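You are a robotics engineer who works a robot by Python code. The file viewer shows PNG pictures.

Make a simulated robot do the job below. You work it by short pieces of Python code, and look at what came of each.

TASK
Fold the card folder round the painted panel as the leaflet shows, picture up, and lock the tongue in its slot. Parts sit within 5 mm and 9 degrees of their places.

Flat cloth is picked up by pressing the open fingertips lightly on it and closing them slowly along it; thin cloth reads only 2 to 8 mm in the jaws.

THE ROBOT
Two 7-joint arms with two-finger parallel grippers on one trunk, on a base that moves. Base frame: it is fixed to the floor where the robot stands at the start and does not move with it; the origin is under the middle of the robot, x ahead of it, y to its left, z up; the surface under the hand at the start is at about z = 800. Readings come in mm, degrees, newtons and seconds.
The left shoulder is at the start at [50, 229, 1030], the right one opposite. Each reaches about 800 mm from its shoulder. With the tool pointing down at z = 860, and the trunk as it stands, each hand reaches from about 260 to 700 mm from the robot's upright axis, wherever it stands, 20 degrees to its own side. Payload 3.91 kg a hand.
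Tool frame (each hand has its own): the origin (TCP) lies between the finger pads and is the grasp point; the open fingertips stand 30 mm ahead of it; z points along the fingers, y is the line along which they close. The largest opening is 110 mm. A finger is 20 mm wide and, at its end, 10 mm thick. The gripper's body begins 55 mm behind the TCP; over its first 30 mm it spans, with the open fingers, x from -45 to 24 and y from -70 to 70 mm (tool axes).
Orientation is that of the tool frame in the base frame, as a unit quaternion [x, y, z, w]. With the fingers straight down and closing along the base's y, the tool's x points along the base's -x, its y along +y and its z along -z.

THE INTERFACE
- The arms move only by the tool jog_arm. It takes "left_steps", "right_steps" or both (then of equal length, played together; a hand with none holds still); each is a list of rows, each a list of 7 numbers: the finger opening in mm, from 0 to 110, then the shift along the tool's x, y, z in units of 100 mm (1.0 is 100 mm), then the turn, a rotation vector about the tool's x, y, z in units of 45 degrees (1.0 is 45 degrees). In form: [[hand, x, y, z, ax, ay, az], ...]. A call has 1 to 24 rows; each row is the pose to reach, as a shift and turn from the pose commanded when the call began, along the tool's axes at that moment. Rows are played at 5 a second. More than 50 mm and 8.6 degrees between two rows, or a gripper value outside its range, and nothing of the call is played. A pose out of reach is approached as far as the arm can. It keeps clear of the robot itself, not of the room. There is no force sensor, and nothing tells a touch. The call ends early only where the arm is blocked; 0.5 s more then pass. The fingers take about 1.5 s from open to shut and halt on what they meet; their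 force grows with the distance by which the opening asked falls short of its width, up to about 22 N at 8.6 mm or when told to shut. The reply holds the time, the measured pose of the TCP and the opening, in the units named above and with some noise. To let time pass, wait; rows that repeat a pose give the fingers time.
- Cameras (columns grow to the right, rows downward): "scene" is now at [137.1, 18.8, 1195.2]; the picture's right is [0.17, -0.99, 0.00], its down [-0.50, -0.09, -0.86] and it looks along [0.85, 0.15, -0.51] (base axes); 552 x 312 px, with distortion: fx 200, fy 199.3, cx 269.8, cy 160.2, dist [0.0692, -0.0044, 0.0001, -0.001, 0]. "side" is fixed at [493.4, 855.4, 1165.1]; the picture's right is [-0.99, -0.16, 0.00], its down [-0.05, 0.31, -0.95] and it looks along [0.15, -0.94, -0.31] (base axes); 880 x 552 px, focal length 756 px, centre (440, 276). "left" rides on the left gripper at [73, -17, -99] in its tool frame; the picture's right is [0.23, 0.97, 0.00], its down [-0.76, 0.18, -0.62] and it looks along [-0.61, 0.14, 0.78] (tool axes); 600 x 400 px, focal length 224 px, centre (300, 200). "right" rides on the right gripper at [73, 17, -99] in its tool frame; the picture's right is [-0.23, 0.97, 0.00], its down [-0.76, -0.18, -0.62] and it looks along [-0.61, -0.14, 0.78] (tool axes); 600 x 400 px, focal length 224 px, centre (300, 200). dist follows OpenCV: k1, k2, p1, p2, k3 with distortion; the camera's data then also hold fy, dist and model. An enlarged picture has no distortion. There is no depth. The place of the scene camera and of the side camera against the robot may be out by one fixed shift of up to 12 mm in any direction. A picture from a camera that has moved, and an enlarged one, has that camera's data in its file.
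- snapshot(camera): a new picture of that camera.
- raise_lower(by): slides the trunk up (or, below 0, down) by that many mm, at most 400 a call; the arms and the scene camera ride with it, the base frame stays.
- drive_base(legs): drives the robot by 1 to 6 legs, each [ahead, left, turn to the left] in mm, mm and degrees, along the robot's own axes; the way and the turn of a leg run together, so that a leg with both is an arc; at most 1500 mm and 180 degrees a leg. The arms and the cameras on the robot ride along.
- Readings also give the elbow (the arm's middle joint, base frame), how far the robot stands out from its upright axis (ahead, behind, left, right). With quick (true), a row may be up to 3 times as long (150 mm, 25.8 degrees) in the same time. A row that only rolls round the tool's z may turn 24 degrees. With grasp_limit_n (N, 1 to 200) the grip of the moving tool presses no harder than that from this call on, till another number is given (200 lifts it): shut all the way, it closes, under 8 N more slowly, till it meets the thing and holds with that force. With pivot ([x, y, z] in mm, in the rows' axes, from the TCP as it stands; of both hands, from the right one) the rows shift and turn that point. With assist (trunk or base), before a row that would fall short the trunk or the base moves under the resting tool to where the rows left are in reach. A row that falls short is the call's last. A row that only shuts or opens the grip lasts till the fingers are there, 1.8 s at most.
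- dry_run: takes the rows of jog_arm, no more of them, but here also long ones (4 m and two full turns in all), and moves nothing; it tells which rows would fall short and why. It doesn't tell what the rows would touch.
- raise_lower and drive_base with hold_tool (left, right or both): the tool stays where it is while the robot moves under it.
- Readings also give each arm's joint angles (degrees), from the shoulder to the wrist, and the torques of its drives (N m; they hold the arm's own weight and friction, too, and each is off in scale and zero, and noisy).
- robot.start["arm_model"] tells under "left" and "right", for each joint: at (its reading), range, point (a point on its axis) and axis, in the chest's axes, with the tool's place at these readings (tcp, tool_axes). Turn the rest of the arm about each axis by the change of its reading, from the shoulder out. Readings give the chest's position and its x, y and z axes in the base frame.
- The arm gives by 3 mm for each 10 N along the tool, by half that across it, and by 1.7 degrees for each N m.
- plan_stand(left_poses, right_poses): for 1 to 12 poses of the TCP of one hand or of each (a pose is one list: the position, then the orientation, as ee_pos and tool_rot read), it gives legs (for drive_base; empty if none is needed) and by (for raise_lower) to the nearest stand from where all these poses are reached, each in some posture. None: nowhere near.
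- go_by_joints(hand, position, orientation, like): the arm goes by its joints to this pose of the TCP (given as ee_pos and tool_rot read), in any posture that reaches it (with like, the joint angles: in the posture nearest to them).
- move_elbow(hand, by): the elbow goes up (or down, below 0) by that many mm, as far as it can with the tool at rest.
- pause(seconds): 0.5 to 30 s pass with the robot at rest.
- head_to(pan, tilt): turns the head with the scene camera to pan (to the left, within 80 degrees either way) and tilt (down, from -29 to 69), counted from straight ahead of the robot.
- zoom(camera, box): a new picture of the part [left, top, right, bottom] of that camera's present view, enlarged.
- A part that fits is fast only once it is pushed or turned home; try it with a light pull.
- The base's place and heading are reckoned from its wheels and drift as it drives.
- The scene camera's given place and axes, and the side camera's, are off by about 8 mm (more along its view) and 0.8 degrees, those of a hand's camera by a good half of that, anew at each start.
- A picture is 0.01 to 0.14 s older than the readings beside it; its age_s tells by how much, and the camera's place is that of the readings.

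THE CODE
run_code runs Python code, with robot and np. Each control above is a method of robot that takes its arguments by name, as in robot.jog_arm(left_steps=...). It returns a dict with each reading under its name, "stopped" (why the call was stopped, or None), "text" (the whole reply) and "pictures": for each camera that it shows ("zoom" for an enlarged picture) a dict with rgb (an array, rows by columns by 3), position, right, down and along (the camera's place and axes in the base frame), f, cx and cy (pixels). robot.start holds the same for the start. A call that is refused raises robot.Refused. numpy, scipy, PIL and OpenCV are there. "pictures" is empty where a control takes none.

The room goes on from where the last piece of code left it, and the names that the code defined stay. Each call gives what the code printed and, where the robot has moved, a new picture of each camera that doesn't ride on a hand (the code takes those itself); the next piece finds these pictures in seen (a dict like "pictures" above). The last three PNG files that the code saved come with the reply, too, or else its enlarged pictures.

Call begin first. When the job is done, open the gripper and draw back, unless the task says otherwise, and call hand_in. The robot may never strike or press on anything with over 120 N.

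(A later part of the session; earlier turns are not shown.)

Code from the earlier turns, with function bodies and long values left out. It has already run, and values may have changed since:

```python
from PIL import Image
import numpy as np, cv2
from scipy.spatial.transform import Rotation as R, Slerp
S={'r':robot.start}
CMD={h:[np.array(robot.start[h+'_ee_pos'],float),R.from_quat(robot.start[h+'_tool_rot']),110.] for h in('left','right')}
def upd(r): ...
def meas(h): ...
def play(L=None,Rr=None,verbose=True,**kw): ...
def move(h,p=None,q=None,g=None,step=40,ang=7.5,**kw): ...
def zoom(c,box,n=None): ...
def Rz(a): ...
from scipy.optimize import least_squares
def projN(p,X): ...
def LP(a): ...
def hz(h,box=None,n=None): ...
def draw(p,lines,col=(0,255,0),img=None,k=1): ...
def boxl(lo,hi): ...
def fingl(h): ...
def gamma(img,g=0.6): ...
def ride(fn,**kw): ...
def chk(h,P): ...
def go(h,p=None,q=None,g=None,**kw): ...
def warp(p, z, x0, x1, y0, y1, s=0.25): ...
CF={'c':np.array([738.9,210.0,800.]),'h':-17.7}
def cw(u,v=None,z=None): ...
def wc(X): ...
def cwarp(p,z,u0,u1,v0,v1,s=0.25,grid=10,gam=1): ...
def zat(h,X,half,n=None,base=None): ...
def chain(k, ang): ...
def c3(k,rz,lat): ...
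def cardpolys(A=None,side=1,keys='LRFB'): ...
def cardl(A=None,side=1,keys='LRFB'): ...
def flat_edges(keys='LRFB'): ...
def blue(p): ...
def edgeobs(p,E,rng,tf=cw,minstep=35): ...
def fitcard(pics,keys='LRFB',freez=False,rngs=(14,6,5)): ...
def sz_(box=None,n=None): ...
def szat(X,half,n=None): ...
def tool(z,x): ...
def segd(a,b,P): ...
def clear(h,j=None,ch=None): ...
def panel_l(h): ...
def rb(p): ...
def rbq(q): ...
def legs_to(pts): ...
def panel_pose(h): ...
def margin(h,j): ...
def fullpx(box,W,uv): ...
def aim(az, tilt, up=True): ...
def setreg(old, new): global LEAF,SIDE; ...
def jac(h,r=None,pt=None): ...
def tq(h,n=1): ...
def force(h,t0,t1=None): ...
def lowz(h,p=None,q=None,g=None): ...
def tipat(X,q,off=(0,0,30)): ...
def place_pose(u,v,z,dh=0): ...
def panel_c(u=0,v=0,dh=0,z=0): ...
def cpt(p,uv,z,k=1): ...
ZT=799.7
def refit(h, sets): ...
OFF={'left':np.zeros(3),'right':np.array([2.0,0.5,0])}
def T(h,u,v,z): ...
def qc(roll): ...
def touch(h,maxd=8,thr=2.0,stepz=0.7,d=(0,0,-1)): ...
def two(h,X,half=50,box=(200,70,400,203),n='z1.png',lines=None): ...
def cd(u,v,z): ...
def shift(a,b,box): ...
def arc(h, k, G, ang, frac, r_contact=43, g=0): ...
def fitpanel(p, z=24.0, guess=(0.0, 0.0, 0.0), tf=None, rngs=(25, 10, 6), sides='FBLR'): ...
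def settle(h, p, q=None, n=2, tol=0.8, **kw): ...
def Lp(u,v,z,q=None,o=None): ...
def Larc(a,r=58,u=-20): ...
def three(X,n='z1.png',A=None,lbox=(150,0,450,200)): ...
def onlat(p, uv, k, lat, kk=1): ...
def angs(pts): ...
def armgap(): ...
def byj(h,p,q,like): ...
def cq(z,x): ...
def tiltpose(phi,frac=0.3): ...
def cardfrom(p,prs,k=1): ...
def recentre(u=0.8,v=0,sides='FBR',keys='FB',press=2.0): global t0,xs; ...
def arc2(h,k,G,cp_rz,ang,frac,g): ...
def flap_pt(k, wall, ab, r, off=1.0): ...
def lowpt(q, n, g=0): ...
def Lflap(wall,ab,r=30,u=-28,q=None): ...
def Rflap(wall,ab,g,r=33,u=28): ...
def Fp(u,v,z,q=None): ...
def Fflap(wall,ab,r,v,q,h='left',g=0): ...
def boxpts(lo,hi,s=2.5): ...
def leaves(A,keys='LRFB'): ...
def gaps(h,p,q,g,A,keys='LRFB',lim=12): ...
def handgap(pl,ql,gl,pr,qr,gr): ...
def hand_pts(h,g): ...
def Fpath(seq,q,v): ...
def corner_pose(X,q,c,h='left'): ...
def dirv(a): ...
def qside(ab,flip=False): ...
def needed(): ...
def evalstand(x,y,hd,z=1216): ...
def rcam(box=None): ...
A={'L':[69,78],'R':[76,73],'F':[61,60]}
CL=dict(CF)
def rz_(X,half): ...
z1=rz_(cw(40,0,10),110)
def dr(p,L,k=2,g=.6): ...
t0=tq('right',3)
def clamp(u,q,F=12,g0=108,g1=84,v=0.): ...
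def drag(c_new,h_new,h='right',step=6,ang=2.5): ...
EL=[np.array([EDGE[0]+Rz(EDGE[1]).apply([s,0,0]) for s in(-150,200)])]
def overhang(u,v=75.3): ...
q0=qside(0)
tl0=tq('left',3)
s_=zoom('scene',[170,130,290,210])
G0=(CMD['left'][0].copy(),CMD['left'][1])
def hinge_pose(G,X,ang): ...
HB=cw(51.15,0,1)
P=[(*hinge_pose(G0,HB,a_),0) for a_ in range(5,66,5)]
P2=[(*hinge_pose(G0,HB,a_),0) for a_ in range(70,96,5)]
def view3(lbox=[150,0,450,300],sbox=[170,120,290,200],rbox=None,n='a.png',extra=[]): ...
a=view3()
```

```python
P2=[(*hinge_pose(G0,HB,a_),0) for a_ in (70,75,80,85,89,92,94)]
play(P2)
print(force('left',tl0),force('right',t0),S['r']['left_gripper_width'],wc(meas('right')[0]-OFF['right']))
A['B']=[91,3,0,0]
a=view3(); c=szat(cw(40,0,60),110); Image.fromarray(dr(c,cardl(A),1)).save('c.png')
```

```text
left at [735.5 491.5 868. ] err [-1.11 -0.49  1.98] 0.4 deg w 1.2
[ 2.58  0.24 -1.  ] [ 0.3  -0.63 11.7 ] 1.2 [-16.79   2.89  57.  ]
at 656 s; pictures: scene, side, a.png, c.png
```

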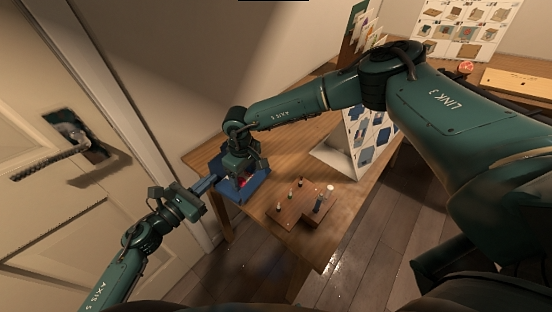

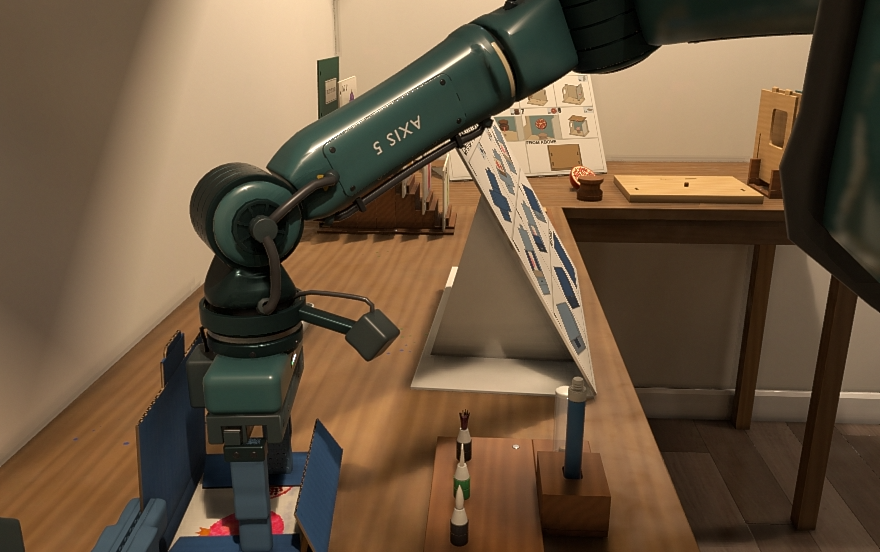

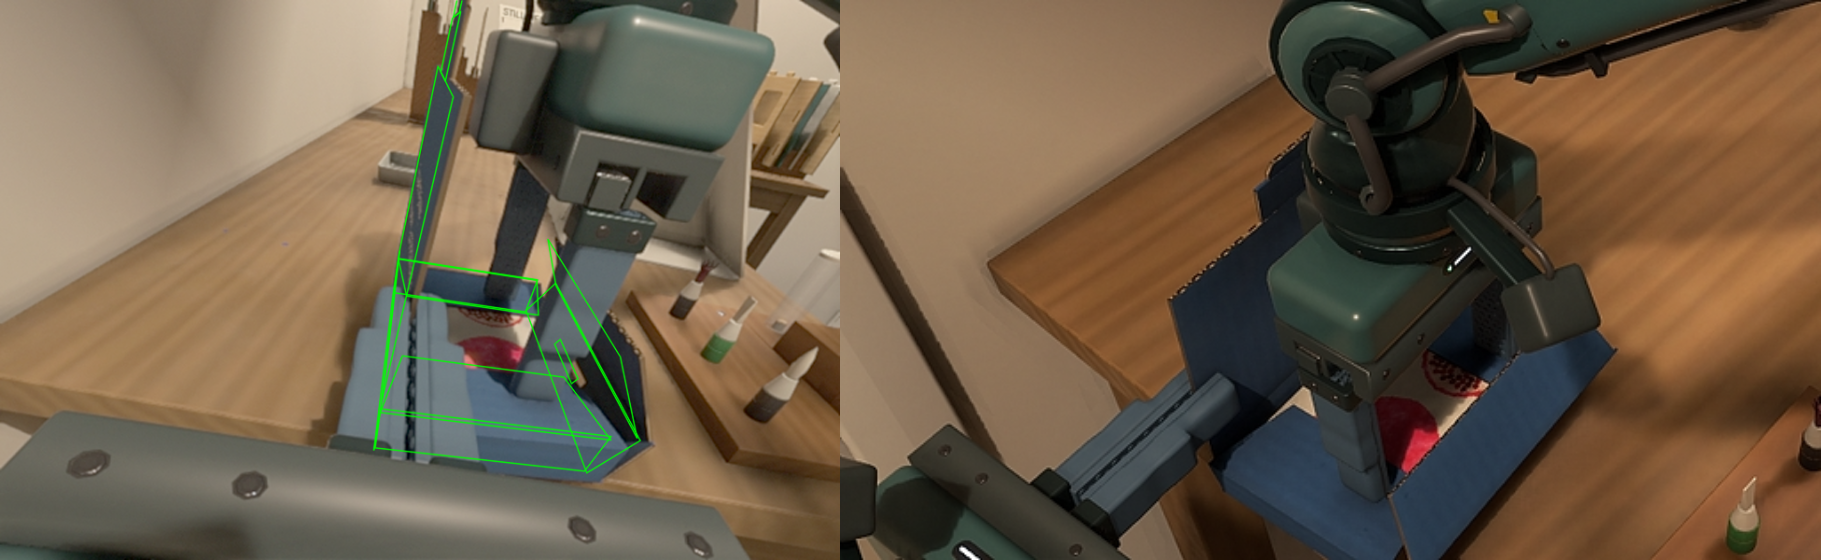

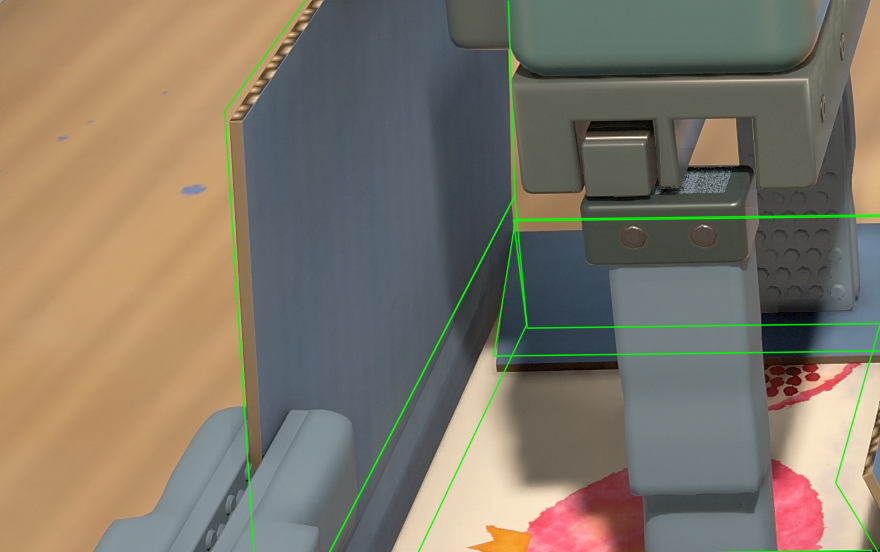

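```python
move('left',CMD['left'][0]+cd(-2,0,0),verbose=False); print(force('left',tl0))
play([(*hinge_pose(G0,HB,a_),0) for a_ in (90,85,80,75,70,66,63)])
print(force('left',tl0))
move('left',g=24,verbose=False)
go('left',CMD['left'][0]+cd(0,45,0),step=15)
A['B']=[61,2,0,0]
a=view3(); c=szat(cw(80,0,80),130); Image.fromarray(dr(c,cardl(A),1)).save('c.png')
```

```text
[2.66 2.83 1.53]
left at [770.3 497.5 860.5] err [-0.13 -0.73  1.12] 0.3 deg w 1.2
[-1.37 -0.41 -3.14]
left at [761.5 542.8 859.5] err [-0.77  0.32  0.12] 0.3 deg w 24.2
   elbow [522.9, 943.6, 920.4] j [15.1, 19.5, -34.2, 78.9, -52.3, 32.6, -78.4]
at 660 s; pictures: scene, side, a.png, c.png
```

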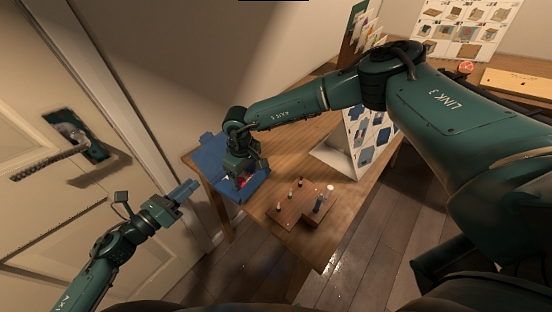

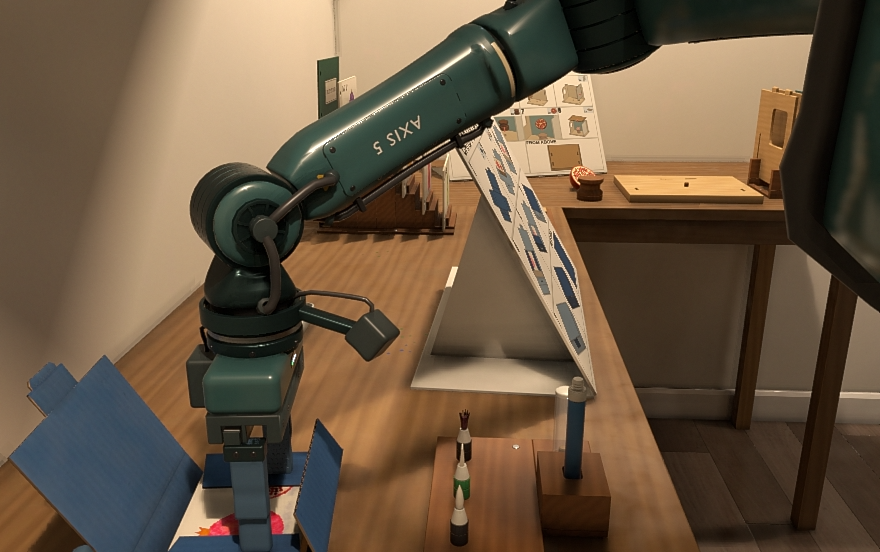

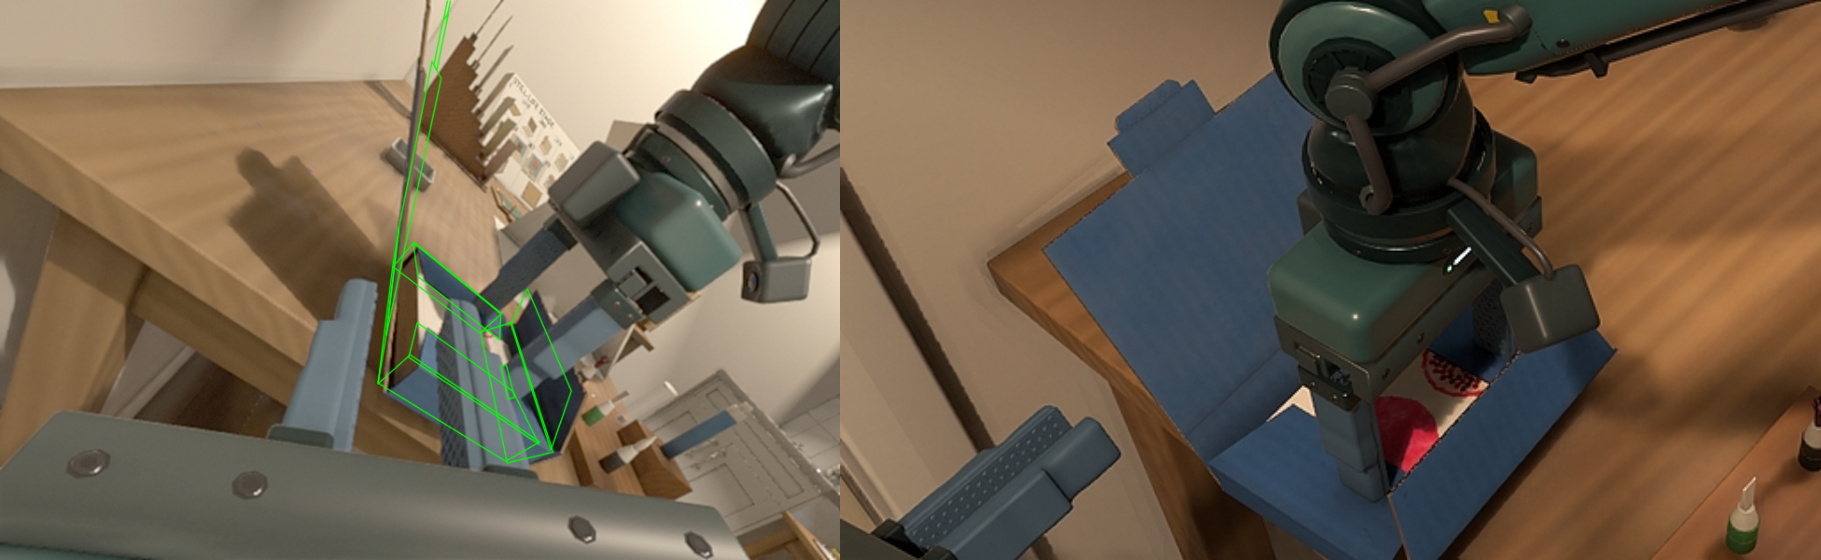

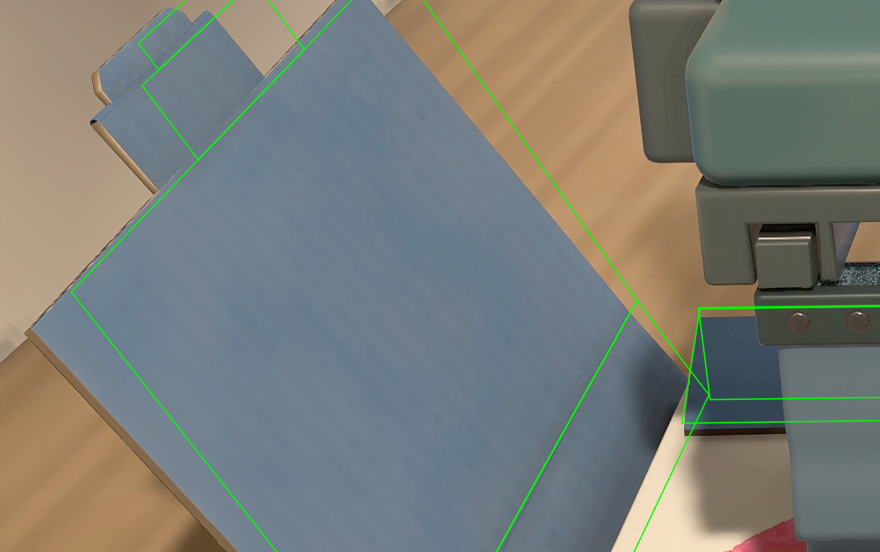

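```python
A['B']=[58,0,0,0]
drag(CF['c']+cd(0,-32,0),CF['h']-0.5)
move('right',CMD['right'][0]+cd(0,3,0),verbose=False)
print(force('right',t0))
p,q=meas('right'); c0=CMD['right'][0].copy()
play(None,[(np.array([c0[0],c0[1],ZT+30+z]),CMD['right'][1],g) for z,g in[(24,84),(28,84),(33,90),(38,96),(43,102),(48,108),(60,108),(80,108)]])
A['L']=[70,78]; A['R']=[75,74]
go('right',T('right',-10,0,200),g=60)
a=view3(rbox=[150,50,450,350]); c=szat(cw(60,0,80),130); Image.fromarray(dr(c,cardl(A),1)).save('c.png')
```

```text
right at [696.7 361.7 855.4] err [-0.4   2.5   6.55] 0.4 deg w 83.7
[ 0.68 -1.29  9.15]
right at [696.5 360.9 910.9] err [-0.08 -1.25  1.2 ] 0.2 deg w 108.0
right at [ 702.9  356.3 1000.5] err [-2.69 -1.4   0.8 ] 0.1 deg w 59.7
   elbow [440.1, 220.9, 1249.1] j [101.2, 33.1, -108.2, 87.0, -79.8, 78.6, -160.0]
at 666 s; pictures: scene, side, c.png
```

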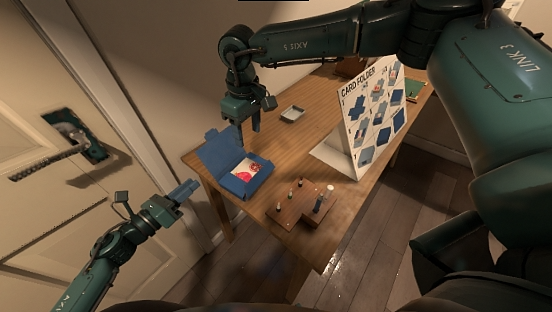

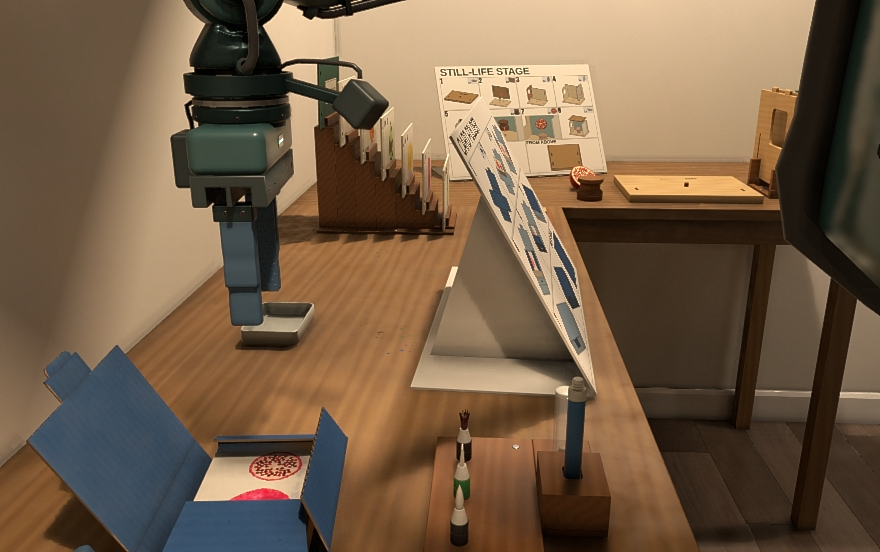

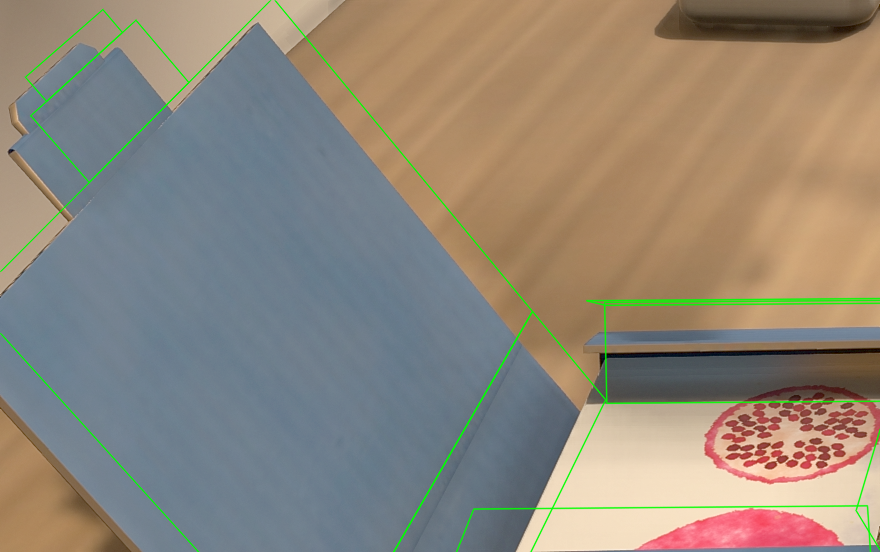

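```python
def Bpt(i,r,v=0.,n=0.,A_=None):
    P,An=chain('B',(A_ or A)['B']); a=np.radians(An[i]); x=P[i]+r*np.array([np.cos(a),np.sin(a)])+n*np.array([-np.sin(a),np.cos(a)])
    return cw(x[0],v,x[1])
go('left',Bpt(2,1.5,125),qside(58),g=40,step=25)
def qw(tilt): return cq(dirv(-90+tilt),[0,-1,0])
go('right',T('right',20,-8,215),qc(-90),g=50)
go('right',tipat(Bpt(3,6.7,-8)+OFF['right']+[0,0,35],qw(18)),qw(18),g=50)
print(clear('right'),handgap(*meas('left'),40,*meas('right'),50))
pl=hz('left',[150,30,450,330]); pr_=rcam([150,50,450,350])
Image.fromarray(dr(pl,cardl(A),2.5)).save('a.png'); Image.fromarray(dr(pr_,cardl(A),2.5)).save('b.png')
```

```text
left at [815.9 503.3 918.7] err [ 0.8  -0.19  1.22] 0.2 deg w 40.0
   elbow [583.4, 912.2, 949.6] j [29.5, 18.8, -40.4, 73.8, -53.2, 29.9, -63.0]
right at [ 735.6  353.8 1016.4] err [-0.92 -1.2   1.7 ] 0.4 deg w 49.7
   elbow [463.2, 247.0, 1263.1] j [104.9, 26.7, -112.9, 76.6, -72.6, 78.1, -74.8]
right at [ 842.2  373.1 1003.5] err [-0.11 -0.46  2.39] 0.5 deg w 49.7
   elbow [502.8, 301.8, 1268.8] j [105.8, 13.4, -126.7, 59.5, -60.3, 53.6, 96.4]
{'upper': 217, 'fore': 208, 'wrist': 267, 'body': 252, 'cam': 229, 'camz': 1065, 'elbow': array([ 503.,  301., 1267.])} (np.float64(95.5), 'f+', 'f+')
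at 675 s; pictures: scene, side, a.png, b.png
```

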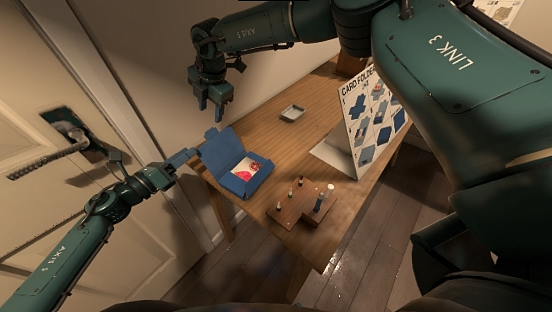

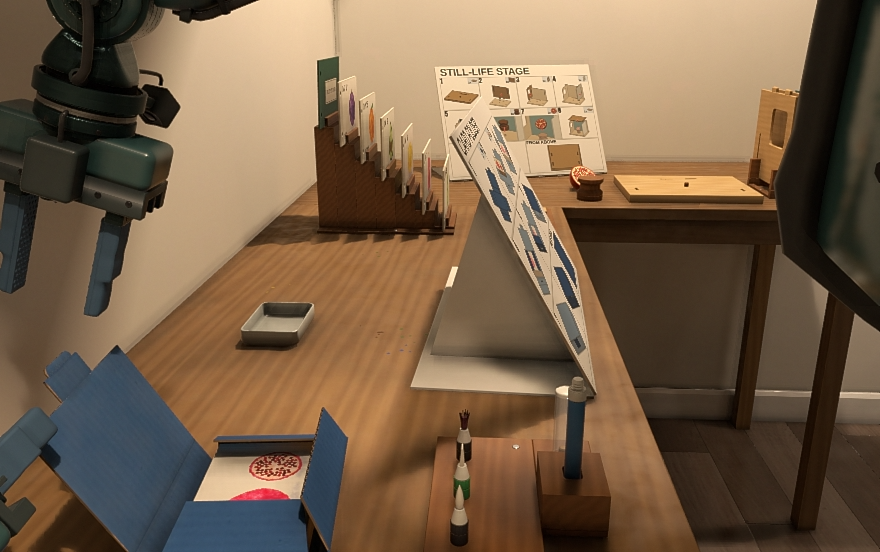

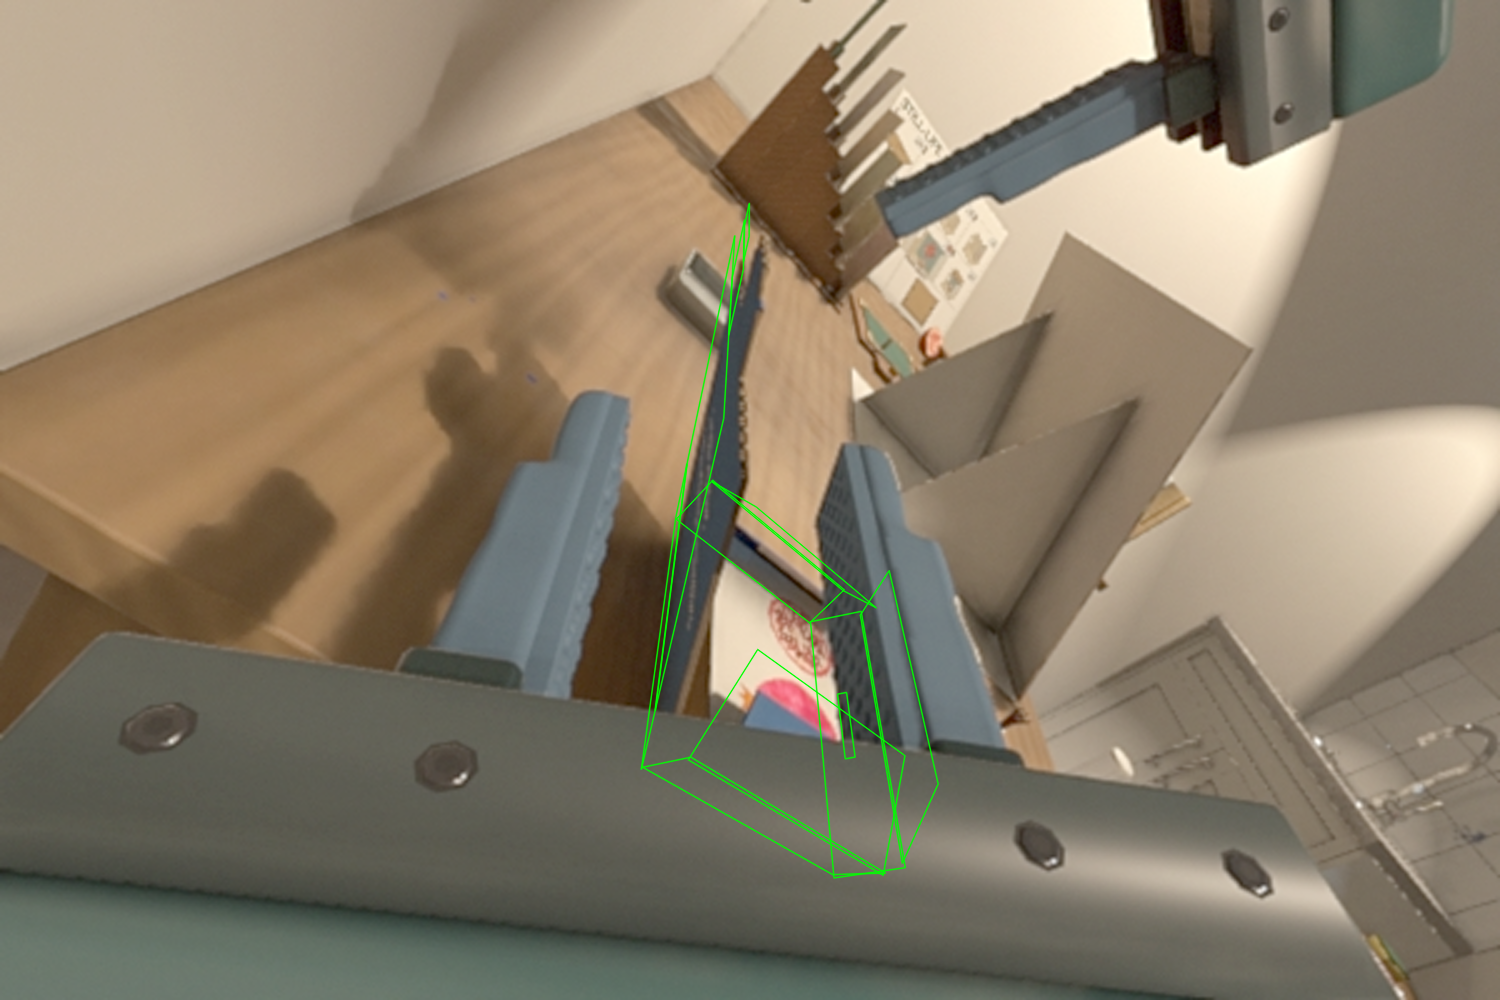

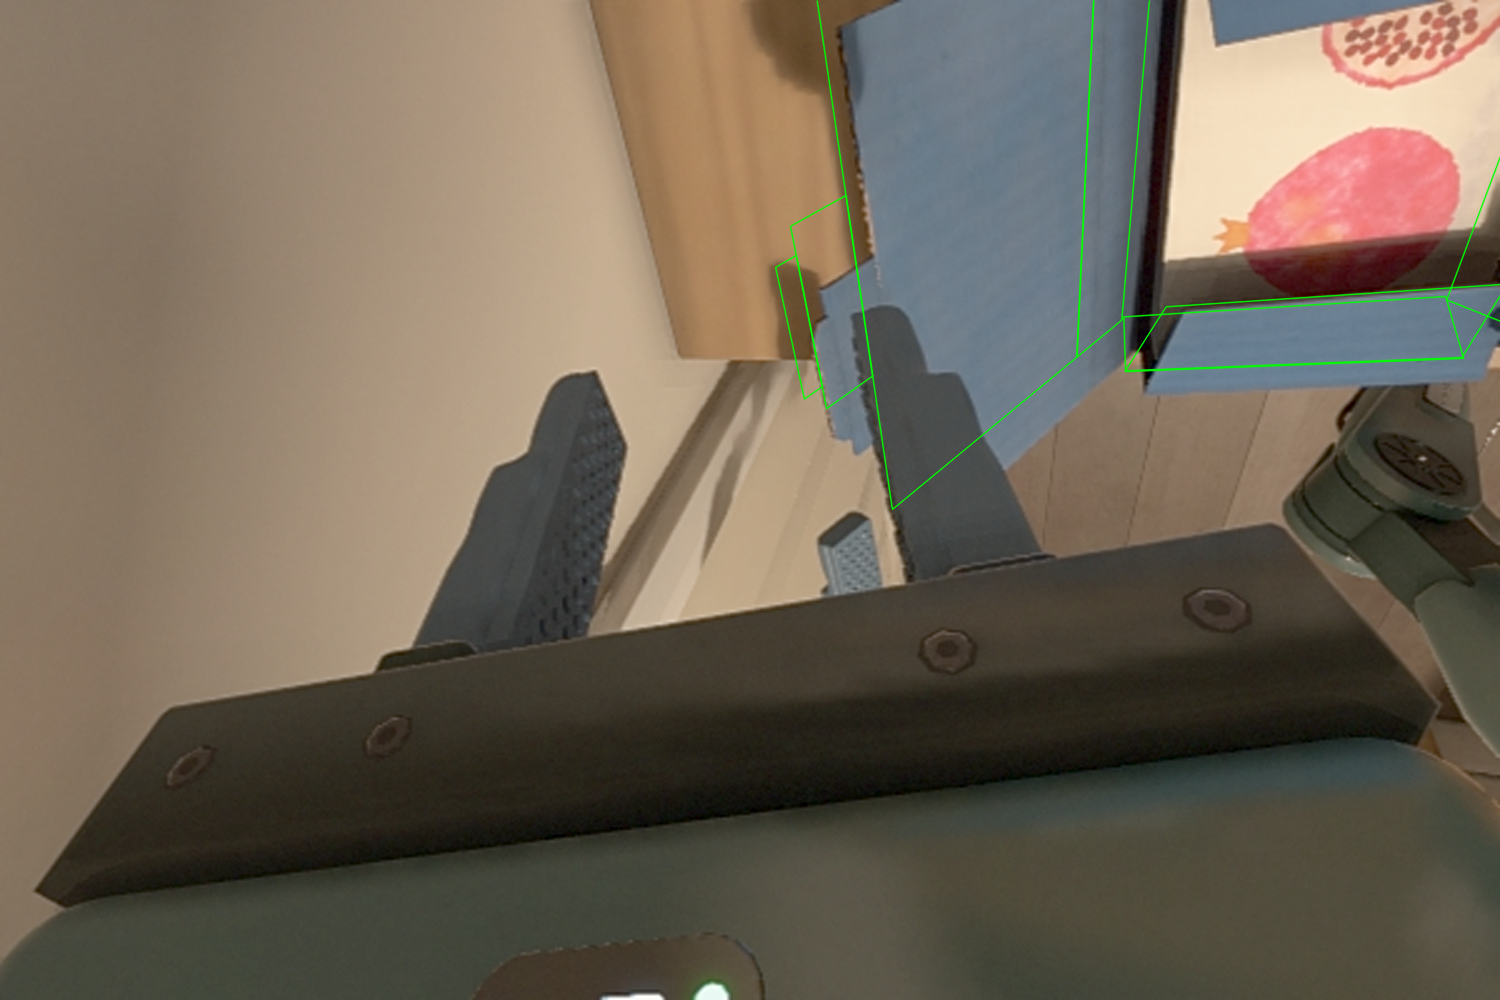

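```python
_c=dict(CF); CF.update(CL); TPL=cwarp(z1,24,-45,45,-45,45,s=0.25,grid=0); CF.update(_c)
go('right',tipat(T('right',25,20,150),qw(0)),qw(0),g=100)
pr2=rcam([170,20,470,220]); 
Image.fromarray(dr(pr2,cardl(A),2.5)).save('b.png')
Image.fromarray(np.hstack([TPL,cwarp(pr2,24,-45,45,-45,45,s=0.25,grid=0)])).save('c.png')
```

```text
right at [733.5 382.9 980.2] err [-3.11 -0.55  0.5 ] 0.3 deg w 99.8
   elbow [478.1, 274.5, 1284.6] j [108.9, 20.5, -126.4, 79.2, -64.9, 66.0, 107.5]
at 676 s; pictures: scene, side, b.png, c.png
```

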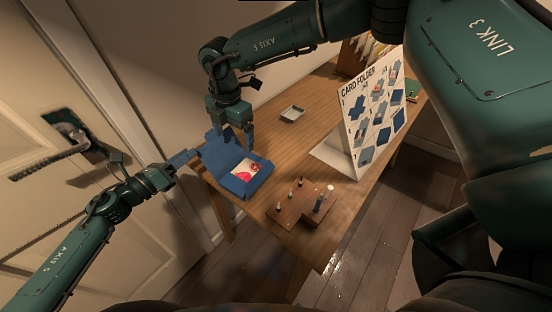

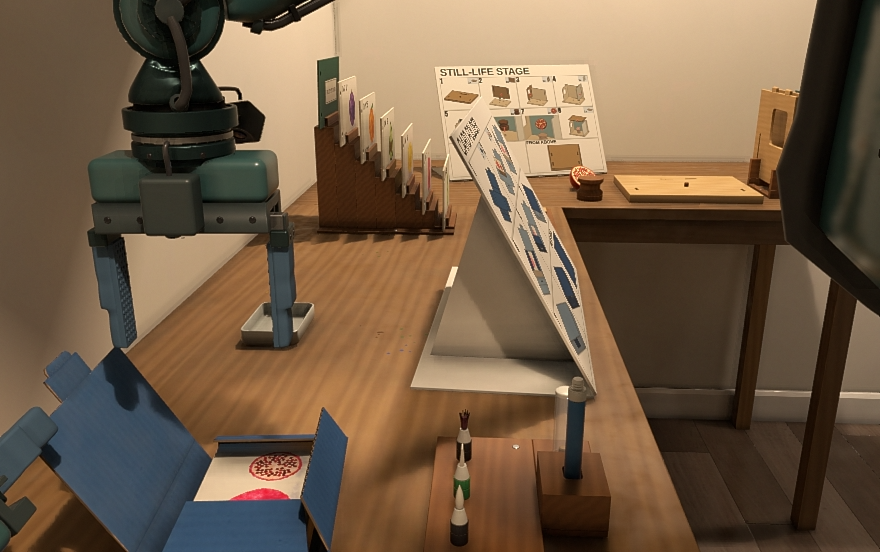

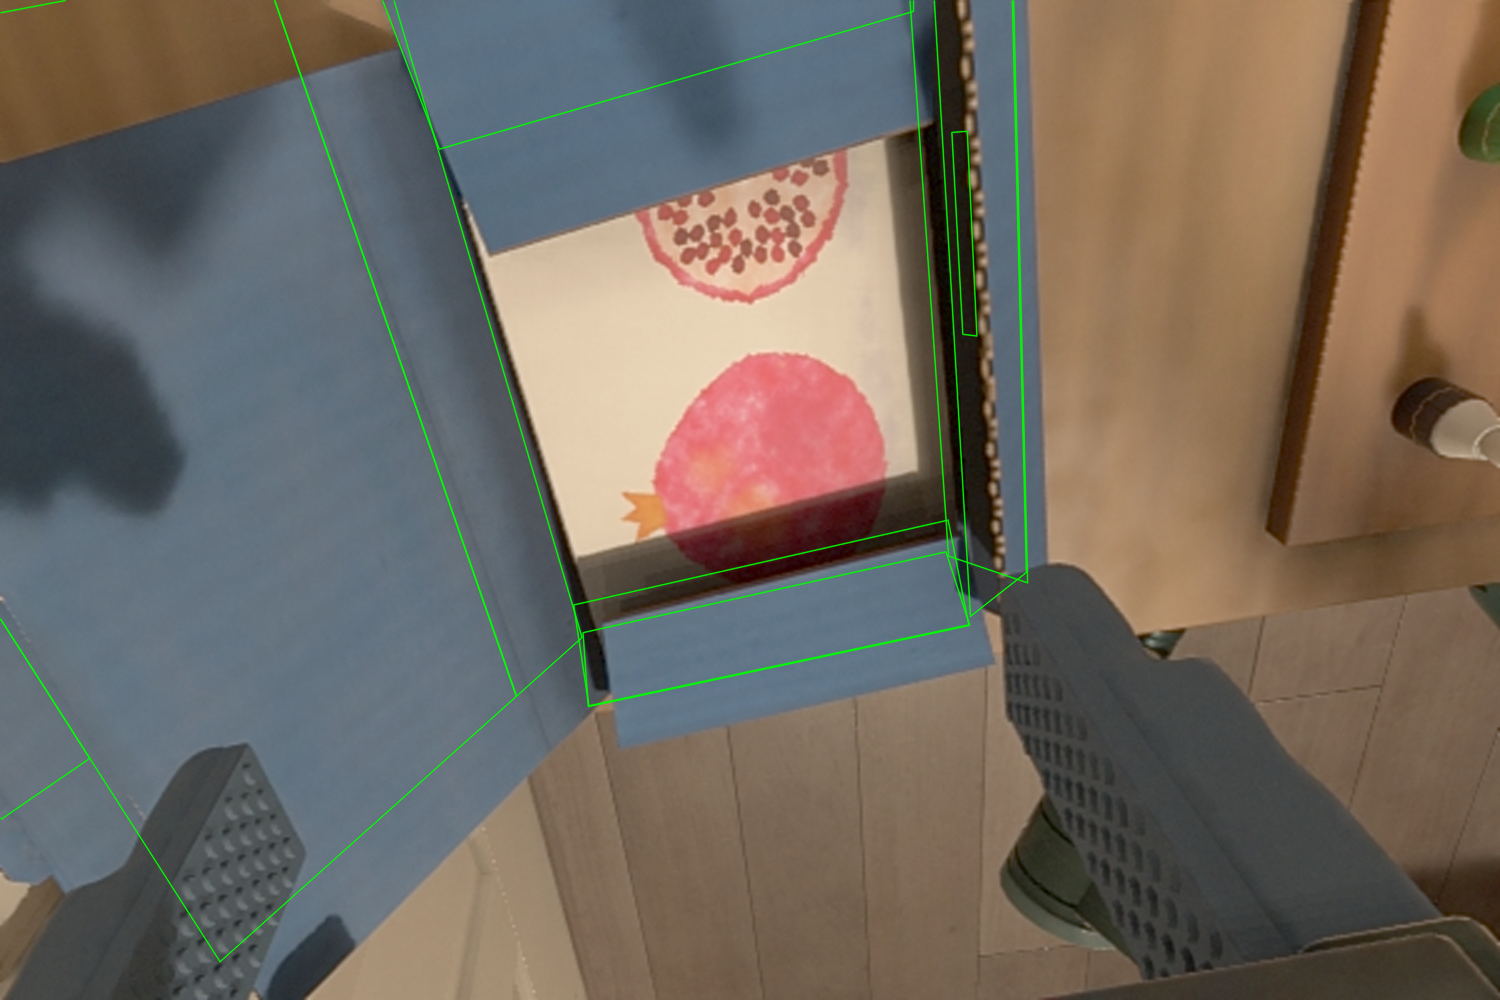

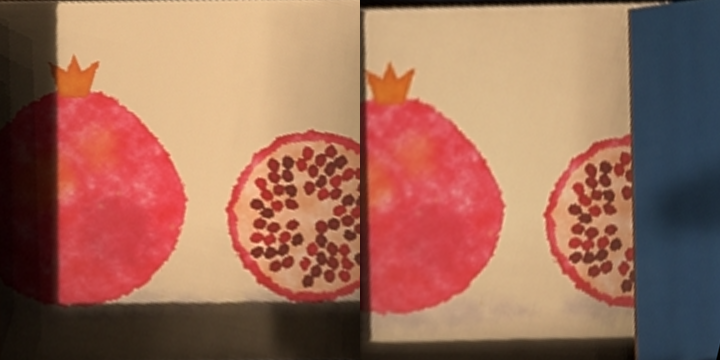

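```python
def mpt(A_,k,i,r,s,n=0.):
    o,e,l_,nn,l,w0,w1=leaves(A_,k)[k+str(i)]
    r=l if r=='e' else r
    if s in('+','-'): s=(1 if s=='+' else -1)*(w0+(w1-w0)*r/l)
    return o+e*r+l_*s+nn*n
def fitpts(obs,free=(),pose=True,apply=True,prior=0.02,dz=False):
    # obs: (picture, scale, pixel, (chain, leaf, r, s, n)); s is +v for B, -v for F, -u for L, +u for R
    import copy
    def unpack(x):
        A_=copy.deepcopy(A)
        for (k,i),d in zip(free,x[4:]): A_[k][i]+=d
        return A_
    def f(x):
        A_=unpack(x); out=[]; y=x[:4]*[pose,pose,pose,dz]
        for p,k,uv,m in obs:
            X=Rz(CF['h']+y[2]).apply(mpt(A_,*m))+CF['c']+cd(y[0],y[1],y[3])
            sc=np.linalg.norm(X-p['position'])/p['f']
            out+=list((projN(p,X)-(np.array(uv)+.5)/k)*sc)
        return np.r_[out,x*prior]
    s=least_squares(f,np.zeros(4+len(free)),loss='soft_l1',f_scale=0.7); x=s.x
    print('d',x[:4].round(2),{k:np.round(v,1).tolist() for k,v in unpack(x).items()}); print('res mm',s.fun[:2*len(obs)].reshape(-1,2).round(1).tolist())
    if apply:
        A.update(unpack(x))
        if pose: CF['c']=CF['c']+cd(x[0],x[1],0); CF['h']+=x[2]
    return x
obs=[(pr2,2.5,(400,50),('B',0,0,'-',1)),(pr2,2.5,(313,74),('B',1,0,'-',1)),(pr2,2.5,(549,750),('B',1,0,'+',1)),
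     (pr2,2.5,(620,748),('L',1,0,'-',-1)),(pr2,2.5,(995,662),('L',1,0,'+',-1)),(pr2,2.5,(604,623),('L',1,'e','-',-1)),(pr2,2.5,(960,537),('L',1,'e','+',-1)),
     (pr2,2.5,(491,255),('R',1,'e','+',-1)),(pr2,2.5,(932,122),('R',1,'e','-',-1)),
     (pr_,2.5,(843,27),('B',1,'e','-',1)),(pr_,2.5,(822,288),('B',2,'e','-',1)),(pr_,2.5,(874,258),('B',2,0,'-',1)),(pr_,2.5,(857,454),('B',2,'e','+',1)),
     (pl,2.5,(742,482),('B',1,'e','+',0))]
x=fitpts(obs,[('B',0),('B',1),('L',0),('L',1),('R',0),('R',1)])
def panelpose(p):
    W=cwarp(p,24,-45,45,-45,45,s=0.25,grid=0)
    def ft(I):
        I=I.astype(np.float32); return ((I[...,0]-I[...,1])/(I.sum(2)+30)).astype(np.float32)
    a,b=ft(TPL),ft(W); best=None
    for ang in np.arange(-4,4.1,0.5):
        M=cv2.getRotationMatrix2D((180,180),ang,1); t=cv2.warpAffine(a,M,(360,360))[60:310,70:270]
        r=cv2.matchTemplate(b,t,cv2.TM_CCOEFF_NORMED); _,mx,_,loc=cv2.minMaxLoc(r)
        if best is None or mx>best[0]: best=(mx,ang,loc)
    print('panel du %.1f dv %.1f dh %.1f (match %.2f)'%(-(best[2][1]-60)*.25,-(best[2][0]-70)*.25,best[1],best[0]))
panelpose(pr2)
Image.fromarray(np.hstack([dr(pl,cardl(A),1.6),dr(pr2,cardl(A),1.6)])).save('a.png')
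```

```text
d [-3.77 15.16  0.94  0.  ] {'L': [79.0, 81.3], 'R': [75.0, 83.9], 'F': [61, 60], 'B': [57.0, 2.3, 0.0, 0.0]}
res mm [[4.6, -3.1], [-0.6, -1.0], [0.4, -1.6], [-0.4, -0.1], [-0.5, 0.7], [-0.5, 0.0], [1.0, -0.2], [0.0, -0.3], [0.2, 0.2], [-0.6, 2.2], [0.5, 1.9], [0.1, 1.3], [-0.1, 2.0], [-0.1, -2.4]]
panel du 2.2 dv -4.5 dh -0.5 (match 1.00)
at 676 s; pictures: a.png
```

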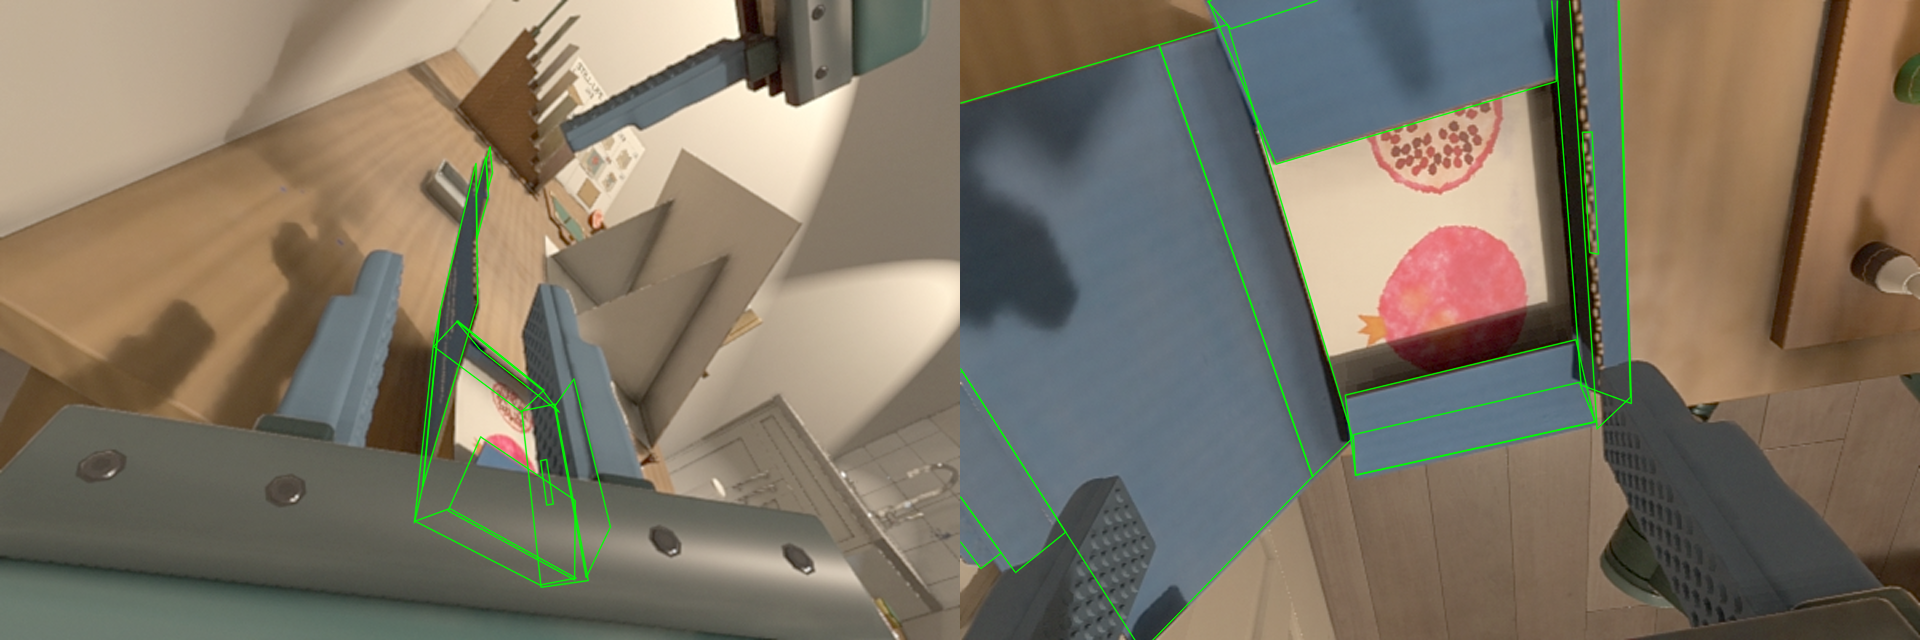

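```python
go('right',tipat(Bpt(3,6.7,-5,25)+OFF['right']+[0,0,20],qw(35)),qw(35),g=100)
al=sum(A['B'][:2])
go('left',Bpt(2,0.5,115),qside(al),g=26,step=20)
settle('left',Bpt(2,0.5,38),qside(al),step=15)
print(handgap(*meas('left'),26,*meas('right'),100))
def both(X,hl=45,hr=55,n='a.png',extra=[]):
    a=zat('left',X,hl); b=rz_(X,hr); L=cardl(A,keys='B')+extra
    Image.fromarray(np.hstack([dr(a,L,1.6),dr(b,L,1.6)])).save(n); return a,b
pa,pb=both(Bpt(2,10,5),extra=fingl('left'))
```

```text
right at [804.2 387.3 996.3] err [-0.03  0.39  0.14] 0.2 deg w 99.8
   elbow [451.2, 241.4, 1277.2] j [108.4, 28.1, -125.5, 88.7, -92.5, 33.3, 124.7]
left at [806.8 508.2 918.5] err [ 0.6  -0.98  0.92] 0.2 deg w 25.9
   elbow [578.0, 925.0, 943.2] j [27.8, 20.6, -40.8, 78.0, -54.4, 27.1, -62.7]
left settled [-1.56  0.17 -1.42]
(np.float64(33.5), 'f+', 'f+')
at 682 s; pictures: scene, side, a.png
```

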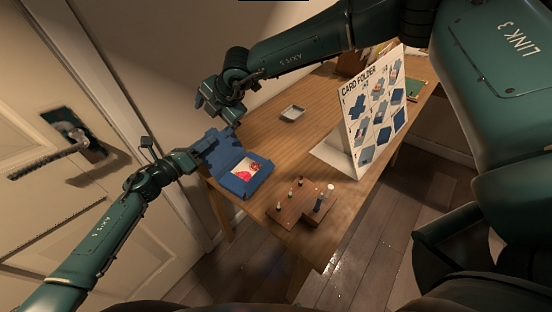

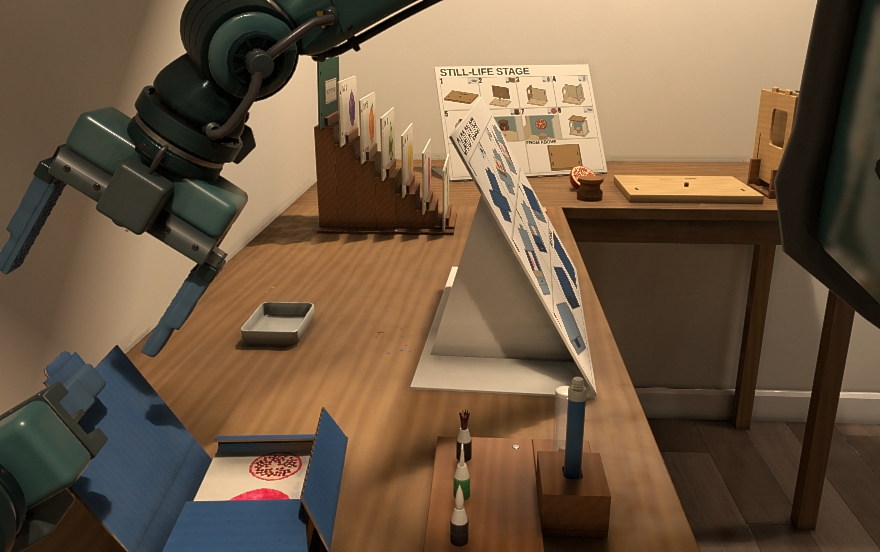

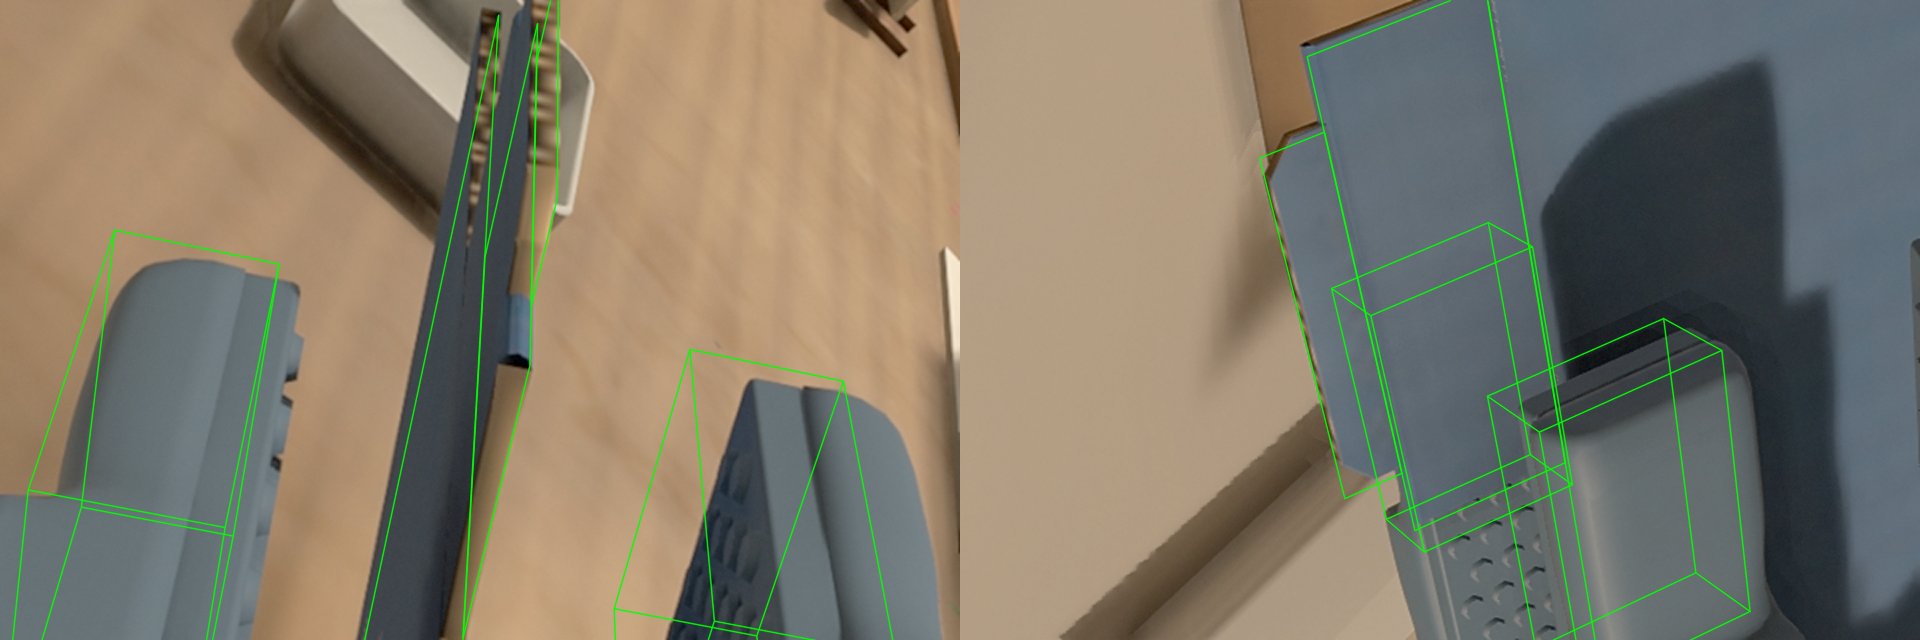

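```python
tl0=tq('left',3)
move('left',g=14,verbose=False); move('left',g=6,verbose=False); move('left',g=0); upd(robot.pause(seconds=0.5))
print(force('left',tl0))
def mavg(h,n=5):
    P=[]
    for i in range(n):
        upd(robot.pause(seconds=0.5)); P.append(meas(h)[0])
    return np.mean(P,0)
al=sum(A['B'][:3]); O=Bpt(3,0,0)
def loc(e,n,v=0.): return O+cd(*dirv(al))*e+cd(*dirv(al+90))*n+cd(0,v,0)
GW=40
q=qw(20); print('tool y in card frame',Rz(-CF['h']).apply(q.apply([0,1,0])).round(2))
def Epose(e,n,tilt,v=-7,g=GW):
    q=qw(tilt); sg=np.sign(q.apply([0,1,0])@cd(1,0,0)); return loc(e,n,v)+OFF['right']-q.apply([0,sg*g/2,30]),q
p,q=Epose(22,-9,20); go('right',p,q,g=GW,step=15)
print(handgap(*meas('left'),1,*meas('right'),GW))
p,q=Epose(10,-9,20); settle('right',p,q,step=5)
def rfl(): return [l-OFF['right'] for l in fingl('right')]
pa,pb=both(loc(3,0,0),60,55,extra=rfl())
```

```text
left at [822.3 433.3 919. ] err [1.92 0.13 1.38] 0.2 deg w 1.4
[ 0.15 -0.52 -0.15]
tool y in card frame [-0.94  0.   -0.34]
right at [827.8 388.3 970.4] err [-1.56 -1.41  1.67] 0.3 deg w 40.1
   elbow [498.8, 283.0, 1246.7] j [101.0, 17.7, -120.1, 67.6, -74.1, 50.6, 104.7]
(np.float64(10.3), 'f+', 'f+')
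right settled [ 1.14 -0.55  0.01]
at 688 s; pictures: scene, side, a.png
```

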